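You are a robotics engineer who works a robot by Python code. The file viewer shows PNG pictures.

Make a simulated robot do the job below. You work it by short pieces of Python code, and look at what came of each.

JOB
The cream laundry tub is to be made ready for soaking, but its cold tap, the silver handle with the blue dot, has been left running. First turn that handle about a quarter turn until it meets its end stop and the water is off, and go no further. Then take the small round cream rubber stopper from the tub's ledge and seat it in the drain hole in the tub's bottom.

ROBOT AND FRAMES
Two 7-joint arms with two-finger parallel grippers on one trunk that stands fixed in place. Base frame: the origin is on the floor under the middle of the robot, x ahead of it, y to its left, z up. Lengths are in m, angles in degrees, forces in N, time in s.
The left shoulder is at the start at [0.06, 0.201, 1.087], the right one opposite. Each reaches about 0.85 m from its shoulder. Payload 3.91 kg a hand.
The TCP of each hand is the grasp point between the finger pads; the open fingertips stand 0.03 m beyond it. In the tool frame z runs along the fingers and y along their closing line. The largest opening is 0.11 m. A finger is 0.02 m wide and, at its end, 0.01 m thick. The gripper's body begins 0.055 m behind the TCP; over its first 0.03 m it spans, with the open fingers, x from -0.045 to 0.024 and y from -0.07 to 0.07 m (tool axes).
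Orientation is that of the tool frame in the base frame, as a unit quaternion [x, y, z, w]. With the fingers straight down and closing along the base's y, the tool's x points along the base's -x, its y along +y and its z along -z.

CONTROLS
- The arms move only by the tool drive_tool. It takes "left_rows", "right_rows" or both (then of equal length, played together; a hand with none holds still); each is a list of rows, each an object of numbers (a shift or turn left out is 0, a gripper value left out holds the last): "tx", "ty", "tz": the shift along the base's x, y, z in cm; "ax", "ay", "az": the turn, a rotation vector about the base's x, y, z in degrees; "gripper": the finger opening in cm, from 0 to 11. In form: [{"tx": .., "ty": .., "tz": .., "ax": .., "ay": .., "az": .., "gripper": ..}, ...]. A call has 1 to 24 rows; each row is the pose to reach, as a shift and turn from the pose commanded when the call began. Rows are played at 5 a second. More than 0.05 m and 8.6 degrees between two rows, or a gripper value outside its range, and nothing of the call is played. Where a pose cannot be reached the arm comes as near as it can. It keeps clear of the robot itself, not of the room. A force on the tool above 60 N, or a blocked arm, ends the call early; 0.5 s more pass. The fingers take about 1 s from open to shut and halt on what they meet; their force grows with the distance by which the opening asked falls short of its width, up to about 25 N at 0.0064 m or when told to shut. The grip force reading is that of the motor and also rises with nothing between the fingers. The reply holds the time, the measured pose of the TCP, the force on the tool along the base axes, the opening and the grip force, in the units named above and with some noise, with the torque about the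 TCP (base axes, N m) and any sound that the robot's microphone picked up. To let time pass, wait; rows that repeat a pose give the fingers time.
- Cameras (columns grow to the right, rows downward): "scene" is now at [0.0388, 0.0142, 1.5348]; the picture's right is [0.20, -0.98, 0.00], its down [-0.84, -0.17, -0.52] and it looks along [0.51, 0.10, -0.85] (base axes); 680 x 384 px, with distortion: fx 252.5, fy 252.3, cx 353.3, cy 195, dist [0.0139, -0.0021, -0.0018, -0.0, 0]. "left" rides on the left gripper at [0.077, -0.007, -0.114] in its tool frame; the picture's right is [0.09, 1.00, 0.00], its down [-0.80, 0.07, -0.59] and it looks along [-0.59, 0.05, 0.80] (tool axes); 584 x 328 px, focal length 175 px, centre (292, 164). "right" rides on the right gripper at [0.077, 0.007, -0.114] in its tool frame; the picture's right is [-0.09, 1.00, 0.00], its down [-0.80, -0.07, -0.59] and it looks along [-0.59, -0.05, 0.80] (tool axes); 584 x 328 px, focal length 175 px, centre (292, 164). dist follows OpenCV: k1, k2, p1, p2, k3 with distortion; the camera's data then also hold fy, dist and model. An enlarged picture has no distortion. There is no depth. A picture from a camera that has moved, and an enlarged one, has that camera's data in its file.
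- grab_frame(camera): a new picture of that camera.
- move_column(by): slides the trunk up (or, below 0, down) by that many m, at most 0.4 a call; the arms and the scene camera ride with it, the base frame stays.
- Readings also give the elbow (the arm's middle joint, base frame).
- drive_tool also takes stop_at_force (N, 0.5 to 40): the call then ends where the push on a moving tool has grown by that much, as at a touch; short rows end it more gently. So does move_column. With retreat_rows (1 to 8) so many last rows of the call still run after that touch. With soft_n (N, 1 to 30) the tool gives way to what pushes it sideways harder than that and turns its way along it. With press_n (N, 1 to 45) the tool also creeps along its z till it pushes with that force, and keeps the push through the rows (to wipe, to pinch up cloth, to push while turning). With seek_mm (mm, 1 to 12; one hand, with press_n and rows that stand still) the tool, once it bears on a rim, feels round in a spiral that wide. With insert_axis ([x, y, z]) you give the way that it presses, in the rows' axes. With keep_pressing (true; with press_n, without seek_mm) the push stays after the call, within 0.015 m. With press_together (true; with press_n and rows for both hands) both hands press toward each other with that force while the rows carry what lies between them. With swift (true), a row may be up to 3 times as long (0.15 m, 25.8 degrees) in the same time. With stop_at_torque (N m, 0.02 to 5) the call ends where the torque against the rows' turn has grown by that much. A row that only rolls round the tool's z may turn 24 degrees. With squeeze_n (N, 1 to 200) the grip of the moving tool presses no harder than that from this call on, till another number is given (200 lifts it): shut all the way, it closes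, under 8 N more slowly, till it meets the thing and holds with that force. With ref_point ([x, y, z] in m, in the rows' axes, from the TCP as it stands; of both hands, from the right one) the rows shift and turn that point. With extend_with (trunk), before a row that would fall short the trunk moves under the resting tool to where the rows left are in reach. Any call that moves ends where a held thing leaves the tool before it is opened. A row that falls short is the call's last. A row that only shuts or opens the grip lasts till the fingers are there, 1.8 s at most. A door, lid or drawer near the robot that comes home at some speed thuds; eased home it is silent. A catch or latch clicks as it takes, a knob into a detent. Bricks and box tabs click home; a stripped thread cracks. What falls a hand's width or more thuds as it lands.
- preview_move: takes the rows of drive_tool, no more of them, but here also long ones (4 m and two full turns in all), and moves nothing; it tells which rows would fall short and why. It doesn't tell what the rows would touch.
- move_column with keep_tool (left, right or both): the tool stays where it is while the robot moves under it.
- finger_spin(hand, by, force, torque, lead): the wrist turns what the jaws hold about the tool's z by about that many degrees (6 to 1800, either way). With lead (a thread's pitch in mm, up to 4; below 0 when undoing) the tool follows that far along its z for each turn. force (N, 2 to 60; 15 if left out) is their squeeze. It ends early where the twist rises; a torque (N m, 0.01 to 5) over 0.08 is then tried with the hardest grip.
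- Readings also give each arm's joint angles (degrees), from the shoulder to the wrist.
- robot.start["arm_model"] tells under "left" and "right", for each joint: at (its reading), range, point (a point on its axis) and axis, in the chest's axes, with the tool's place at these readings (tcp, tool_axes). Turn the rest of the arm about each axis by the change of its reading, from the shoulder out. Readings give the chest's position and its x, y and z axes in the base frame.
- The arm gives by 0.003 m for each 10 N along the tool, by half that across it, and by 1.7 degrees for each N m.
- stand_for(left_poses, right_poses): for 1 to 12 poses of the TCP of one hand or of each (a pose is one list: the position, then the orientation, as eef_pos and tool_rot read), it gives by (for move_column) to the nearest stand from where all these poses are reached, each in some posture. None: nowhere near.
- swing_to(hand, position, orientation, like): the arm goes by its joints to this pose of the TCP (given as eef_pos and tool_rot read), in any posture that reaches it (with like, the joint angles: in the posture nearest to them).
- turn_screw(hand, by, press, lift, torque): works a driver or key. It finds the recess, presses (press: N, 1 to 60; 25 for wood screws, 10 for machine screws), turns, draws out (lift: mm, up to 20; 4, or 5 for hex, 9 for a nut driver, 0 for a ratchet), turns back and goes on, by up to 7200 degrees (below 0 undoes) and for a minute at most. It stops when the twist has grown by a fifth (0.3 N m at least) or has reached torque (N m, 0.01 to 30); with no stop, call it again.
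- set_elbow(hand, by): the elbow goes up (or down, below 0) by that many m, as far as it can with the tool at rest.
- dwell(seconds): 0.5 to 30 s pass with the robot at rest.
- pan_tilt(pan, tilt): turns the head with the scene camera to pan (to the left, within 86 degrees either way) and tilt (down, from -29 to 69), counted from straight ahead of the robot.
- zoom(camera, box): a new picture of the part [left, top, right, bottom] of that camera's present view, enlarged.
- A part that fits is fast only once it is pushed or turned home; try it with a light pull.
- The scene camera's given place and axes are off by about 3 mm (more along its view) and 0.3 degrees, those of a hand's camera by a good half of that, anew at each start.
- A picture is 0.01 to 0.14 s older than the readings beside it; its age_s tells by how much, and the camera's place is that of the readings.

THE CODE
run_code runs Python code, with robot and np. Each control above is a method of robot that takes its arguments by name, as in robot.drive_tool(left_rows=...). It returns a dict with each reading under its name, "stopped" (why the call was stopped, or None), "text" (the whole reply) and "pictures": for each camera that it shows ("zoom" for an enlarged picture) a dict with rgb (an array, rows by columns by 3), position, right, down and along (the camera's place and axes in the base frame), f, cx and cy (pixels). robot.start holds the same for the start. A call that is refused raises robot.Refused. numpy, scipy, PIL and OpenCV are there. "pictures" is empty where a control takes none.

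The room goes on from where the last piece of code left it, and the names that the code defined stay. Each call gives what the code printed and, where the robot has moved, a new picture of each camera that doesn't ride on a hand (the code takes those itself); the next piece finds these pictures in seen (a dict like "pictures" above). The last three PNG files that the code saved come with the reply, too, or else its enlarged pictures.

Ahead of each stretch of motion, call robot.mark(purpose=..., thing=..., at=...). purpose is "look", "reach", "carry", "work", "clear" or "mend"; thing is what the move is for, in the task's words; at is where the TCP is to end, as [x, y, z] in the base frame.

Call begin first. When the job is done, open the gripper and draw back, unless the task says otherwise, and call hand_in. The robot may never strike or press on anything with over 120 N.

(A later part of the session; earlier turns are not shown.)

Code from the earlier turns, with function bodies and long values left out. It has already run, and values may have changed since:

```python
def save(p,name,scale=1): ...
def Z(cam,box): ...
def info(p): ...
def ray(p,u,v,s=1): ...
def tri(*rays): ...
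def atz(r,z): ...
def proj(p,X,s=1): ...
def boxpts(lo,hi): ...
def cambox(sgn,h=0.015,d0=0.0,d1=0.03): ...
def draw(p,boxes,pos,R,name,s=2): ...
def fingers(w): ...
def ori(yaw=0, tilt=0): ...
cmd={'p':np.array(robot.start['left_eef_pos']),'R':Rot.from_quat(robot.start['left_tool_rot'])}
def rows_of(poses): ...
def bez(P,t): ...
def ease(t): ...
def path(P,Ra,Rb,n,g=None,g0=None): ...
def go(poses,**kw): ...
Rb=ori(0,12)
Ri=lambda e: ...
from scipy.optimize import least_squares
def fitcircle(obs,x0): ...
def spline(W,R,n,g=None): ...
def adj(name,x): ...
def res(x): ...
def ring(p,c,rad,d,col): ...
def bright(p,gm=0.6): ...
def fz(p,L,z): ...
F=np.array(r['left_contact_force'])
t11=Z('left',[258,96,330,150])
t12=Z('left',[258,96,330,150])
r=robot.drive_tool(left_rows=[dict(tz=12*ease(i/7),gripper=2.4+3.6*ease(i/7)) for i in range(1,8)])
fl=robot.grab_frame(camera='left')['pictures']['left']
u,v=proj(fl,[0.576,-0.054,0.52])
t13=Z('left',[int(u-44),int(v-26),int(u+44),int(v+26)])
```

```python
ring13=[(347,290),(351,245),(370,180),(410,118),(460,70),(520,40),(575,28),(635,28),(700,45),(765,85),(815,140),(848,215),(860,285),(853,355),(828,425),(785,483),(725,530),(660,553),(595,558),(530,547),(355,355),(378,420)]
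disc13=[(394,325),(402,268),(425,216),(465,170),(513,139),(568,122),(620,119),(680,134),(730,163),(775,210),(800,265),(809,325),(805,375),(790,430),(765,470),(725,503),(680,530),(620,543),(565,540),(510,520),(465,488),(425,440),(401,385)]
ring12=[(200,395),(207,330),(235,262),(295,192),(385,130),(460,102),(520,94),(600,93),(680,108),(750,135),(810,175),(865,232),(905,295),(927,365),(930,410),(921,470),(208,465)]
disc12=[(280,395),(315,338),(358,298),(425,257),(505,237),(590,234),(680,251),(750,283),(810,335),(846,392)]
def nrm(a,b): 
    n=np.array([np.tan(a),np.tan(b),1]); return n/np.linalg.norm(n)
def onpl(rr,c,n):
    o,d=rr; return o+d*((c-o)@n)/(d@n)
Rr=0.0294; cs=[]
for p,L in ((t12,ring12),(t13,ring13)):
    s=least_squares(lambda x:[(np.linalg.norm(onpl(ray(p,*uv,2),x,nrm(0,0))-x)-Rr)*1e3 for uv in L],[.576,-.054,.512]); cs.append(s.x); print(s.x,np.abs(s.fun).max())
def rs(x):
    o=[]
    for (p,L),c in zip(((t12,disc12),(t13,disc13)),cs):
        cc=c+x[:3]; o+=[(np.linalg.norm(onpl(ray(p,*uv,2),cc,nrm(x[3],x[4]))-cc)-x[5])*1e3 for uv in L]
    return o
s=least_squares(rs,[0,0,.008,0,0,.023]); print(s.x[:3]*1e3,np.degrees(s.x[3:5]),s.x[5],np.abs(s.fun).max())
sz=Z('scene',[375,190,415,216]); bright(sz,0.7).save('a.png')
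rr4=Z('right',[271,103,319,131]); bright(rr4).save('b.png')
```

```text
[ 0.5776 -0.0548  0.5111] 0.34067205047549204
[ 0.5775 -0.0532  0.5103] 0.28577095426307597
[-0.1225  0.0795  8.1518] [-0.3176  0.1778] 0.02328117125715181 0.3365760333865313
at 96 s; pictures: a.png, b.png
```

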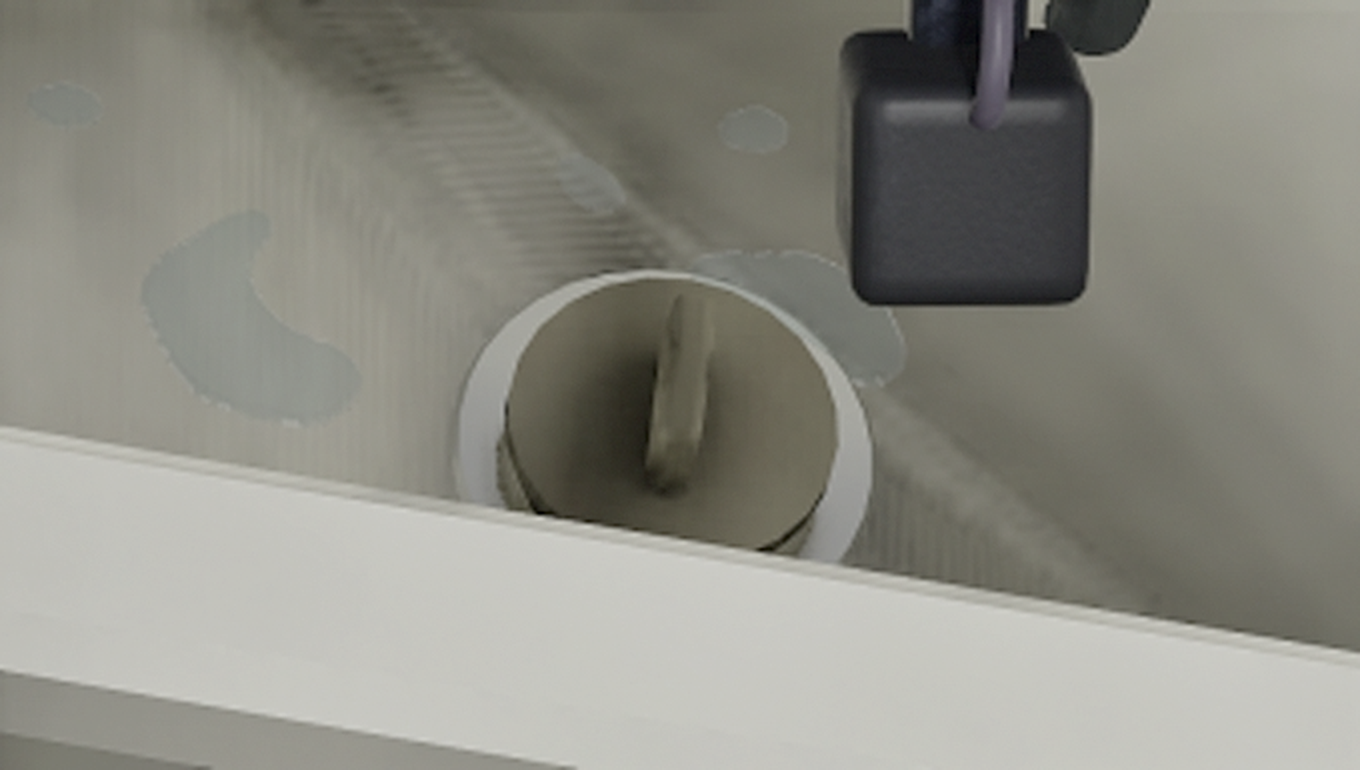

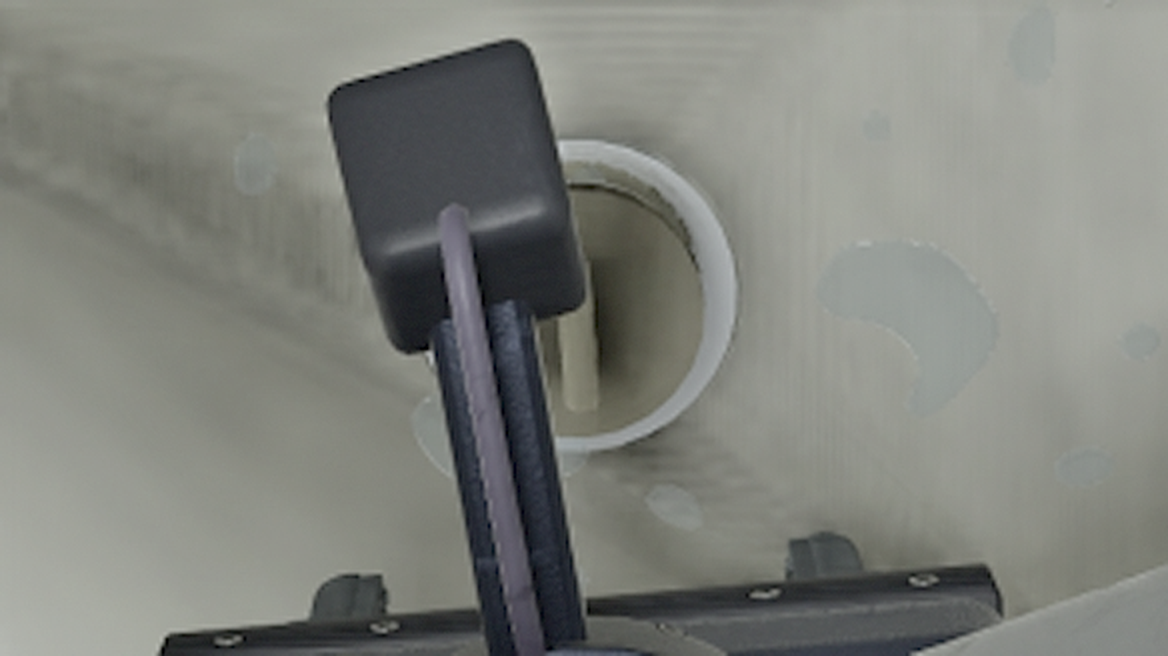

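```python
robot.mark(purpose='clear',thing='cream laundry tub',at=[0.635,-0.035,0.94])
r=robot.move_column(by=0.105); print(r['left_eef_pos'],r['stopped'])
cmd['p']=np.array(r['left_eef_pos']); cmd['R']=Rb
P=path([cmd['p'],[0.60,-0.045,0.84],[0.635,-0.035,0.94]],Rb,Rb,8,11,6)
pv=robot.preview_move(left_rows=rows_of(P))['text']; print(pv)
if 'every row is in reach' in pv: r=go(P)
save(Z('scene',[270,55,530,280]),'a.png',2)
save(robot.grab_frame(camera='left')['pictures']['left'],'b.png',2)
save(Z('scene',[300,110,420,235]),'c.png',2)
```

```text
[0.5699, -0.0549, 0.7782] None
every row is in reach
time: 100.0
left_eef_pos: [0.6341, -0.0354, 0.9405]
left_tool_rot: [-0.001, 0.995, -0.002, 0.105]
left_contact_force: [0.0, -0.5, 0.0]
left_moment: [0.05, -0.01, 0.02]
left_grip_width: 0.1081
left_grip_force: 0.1
left_joint angles: [-20.7, 67.8, 8.7, 53.0, -36.0, 61.0, 40.1]
left_elbow: [0.3552, 0.1422, 1.2465]
right_eef_pos: [0.3742, -0.0489, 1.2214]
right_tool_rot: [0.0, 1.0, 0.0, 0.0]
right_contact_force: [0.9, -0.1, 0.3]
right_moment: [-0.03, -0.01, -0.01]
right_grip_width: 0.1099
right_grip_force: 0.1
right_joint angles: [-40.6, 17.1, -1.1, 83.6, -15.0, 92.3, 40.6]
right_elbow: [0.1362, -0.251, 1.4136]
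left joints allow a turn about the tool's z of: [220.0, -130.0]
trunk travel left (down, up): [-0.532, 0.058]
chest position: [0.0021, -0.0002, 1.0884]
chest axes: [[1.0, 0.0, -0.0022], [0.0, 1.0, 0.0004], [0.0022, -0.0004, 1.0]]
head pan, tilt: [11.3, 58.4]
rot [  0.141  -12.0477  -0.2452]
at 101 s; pictures: scene, a.png, b.png, c.png
```

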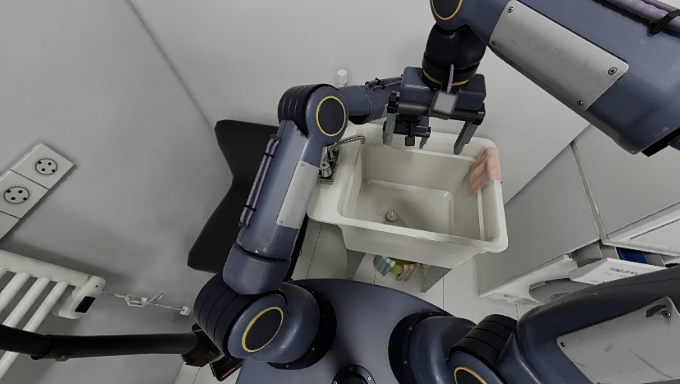

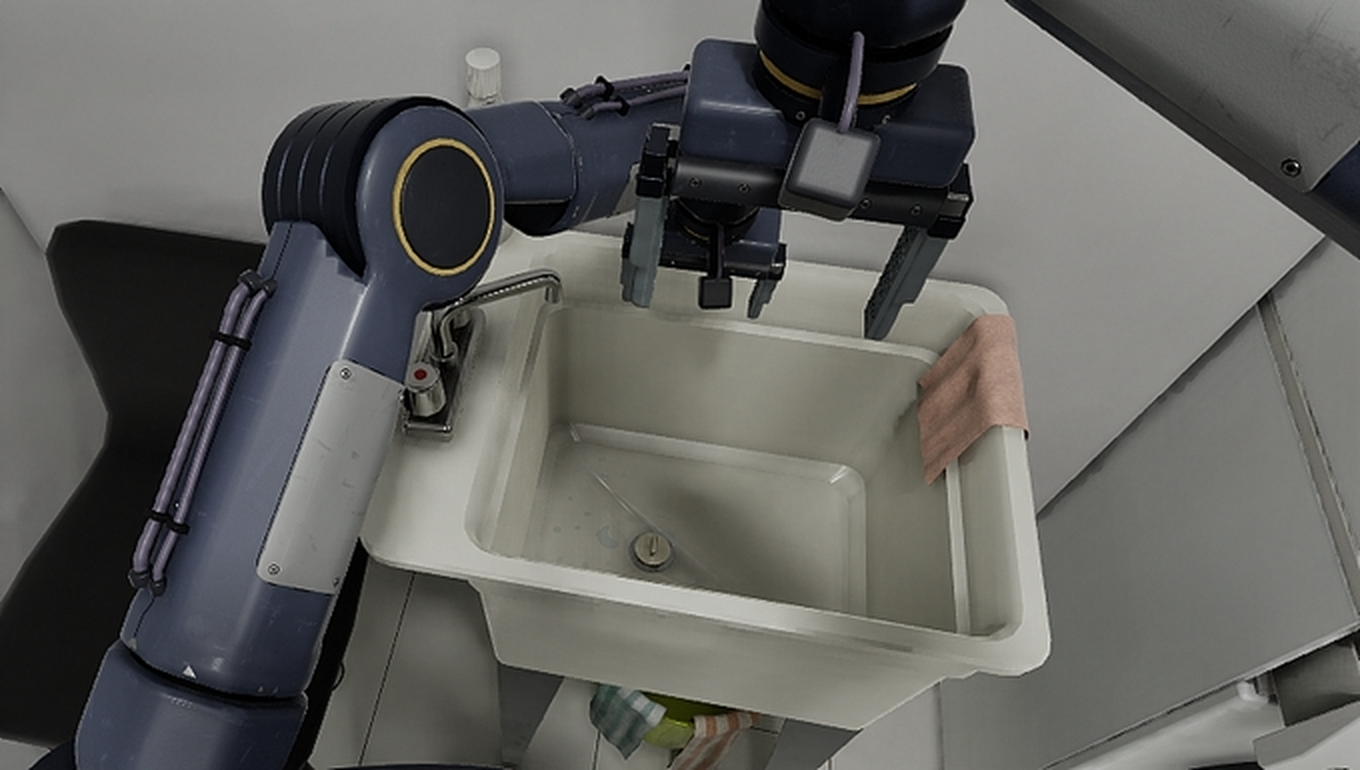

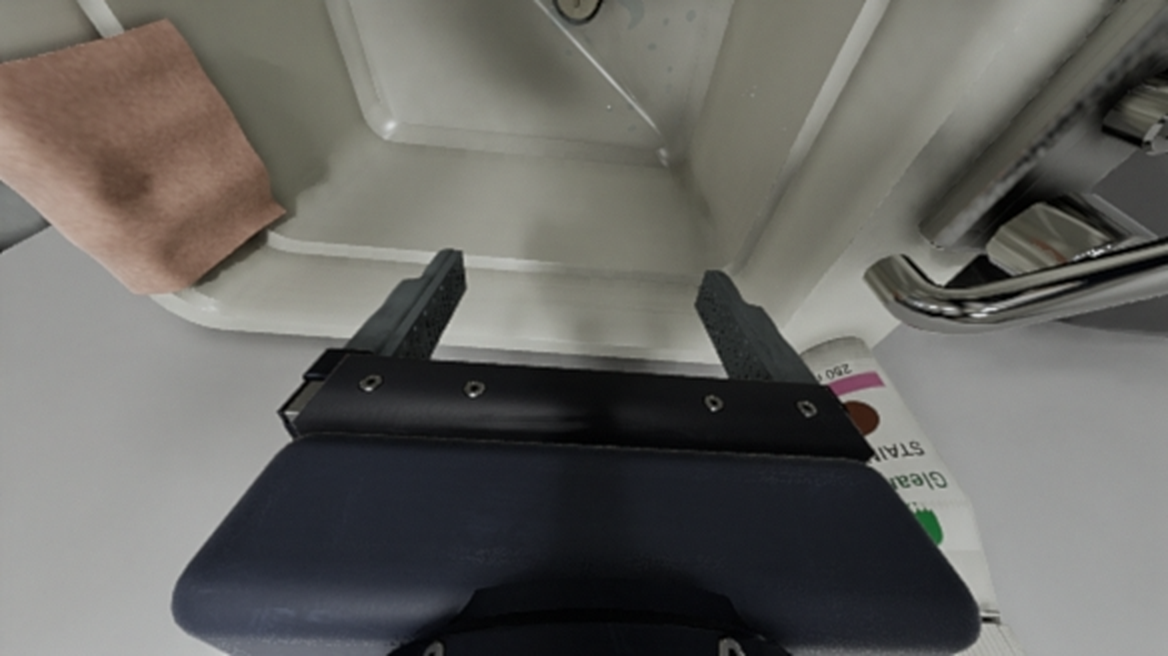

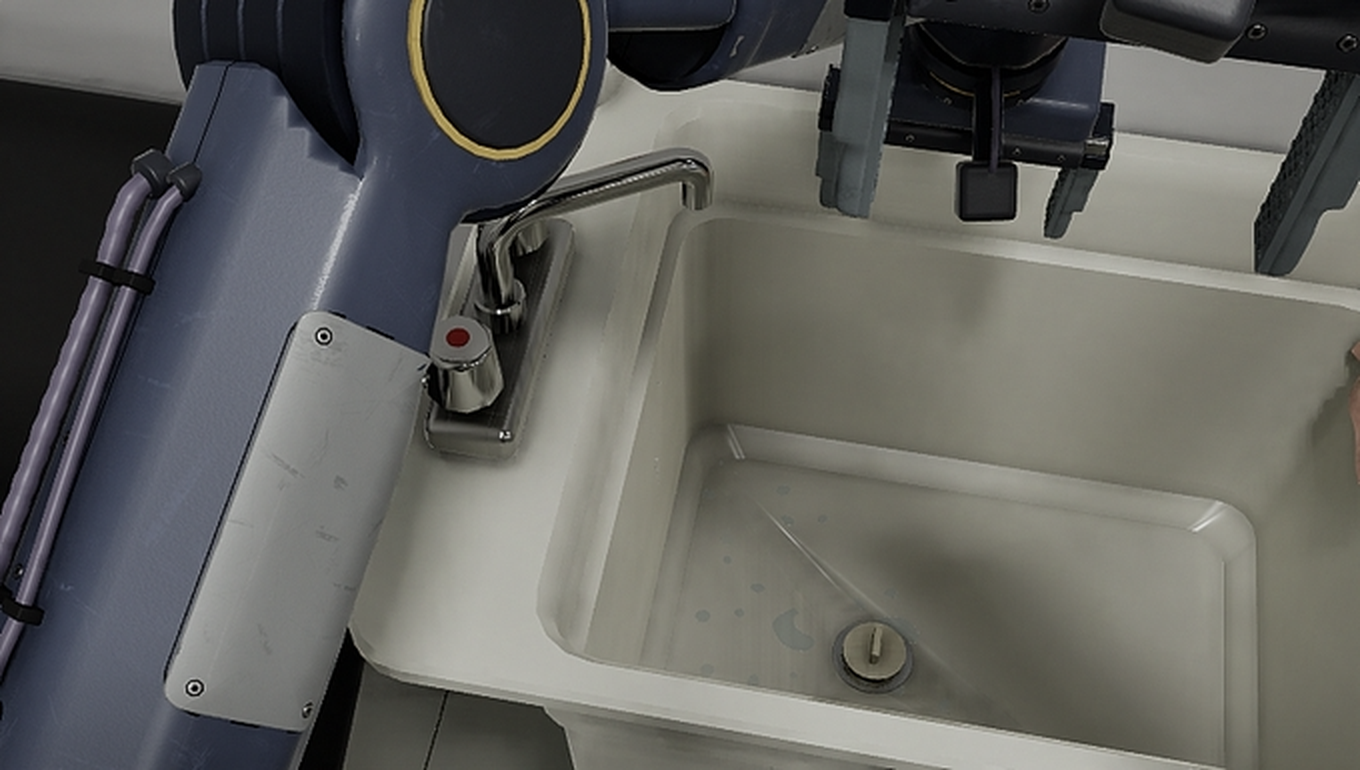

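Request:
hand_in()

```text
Handed in.
```

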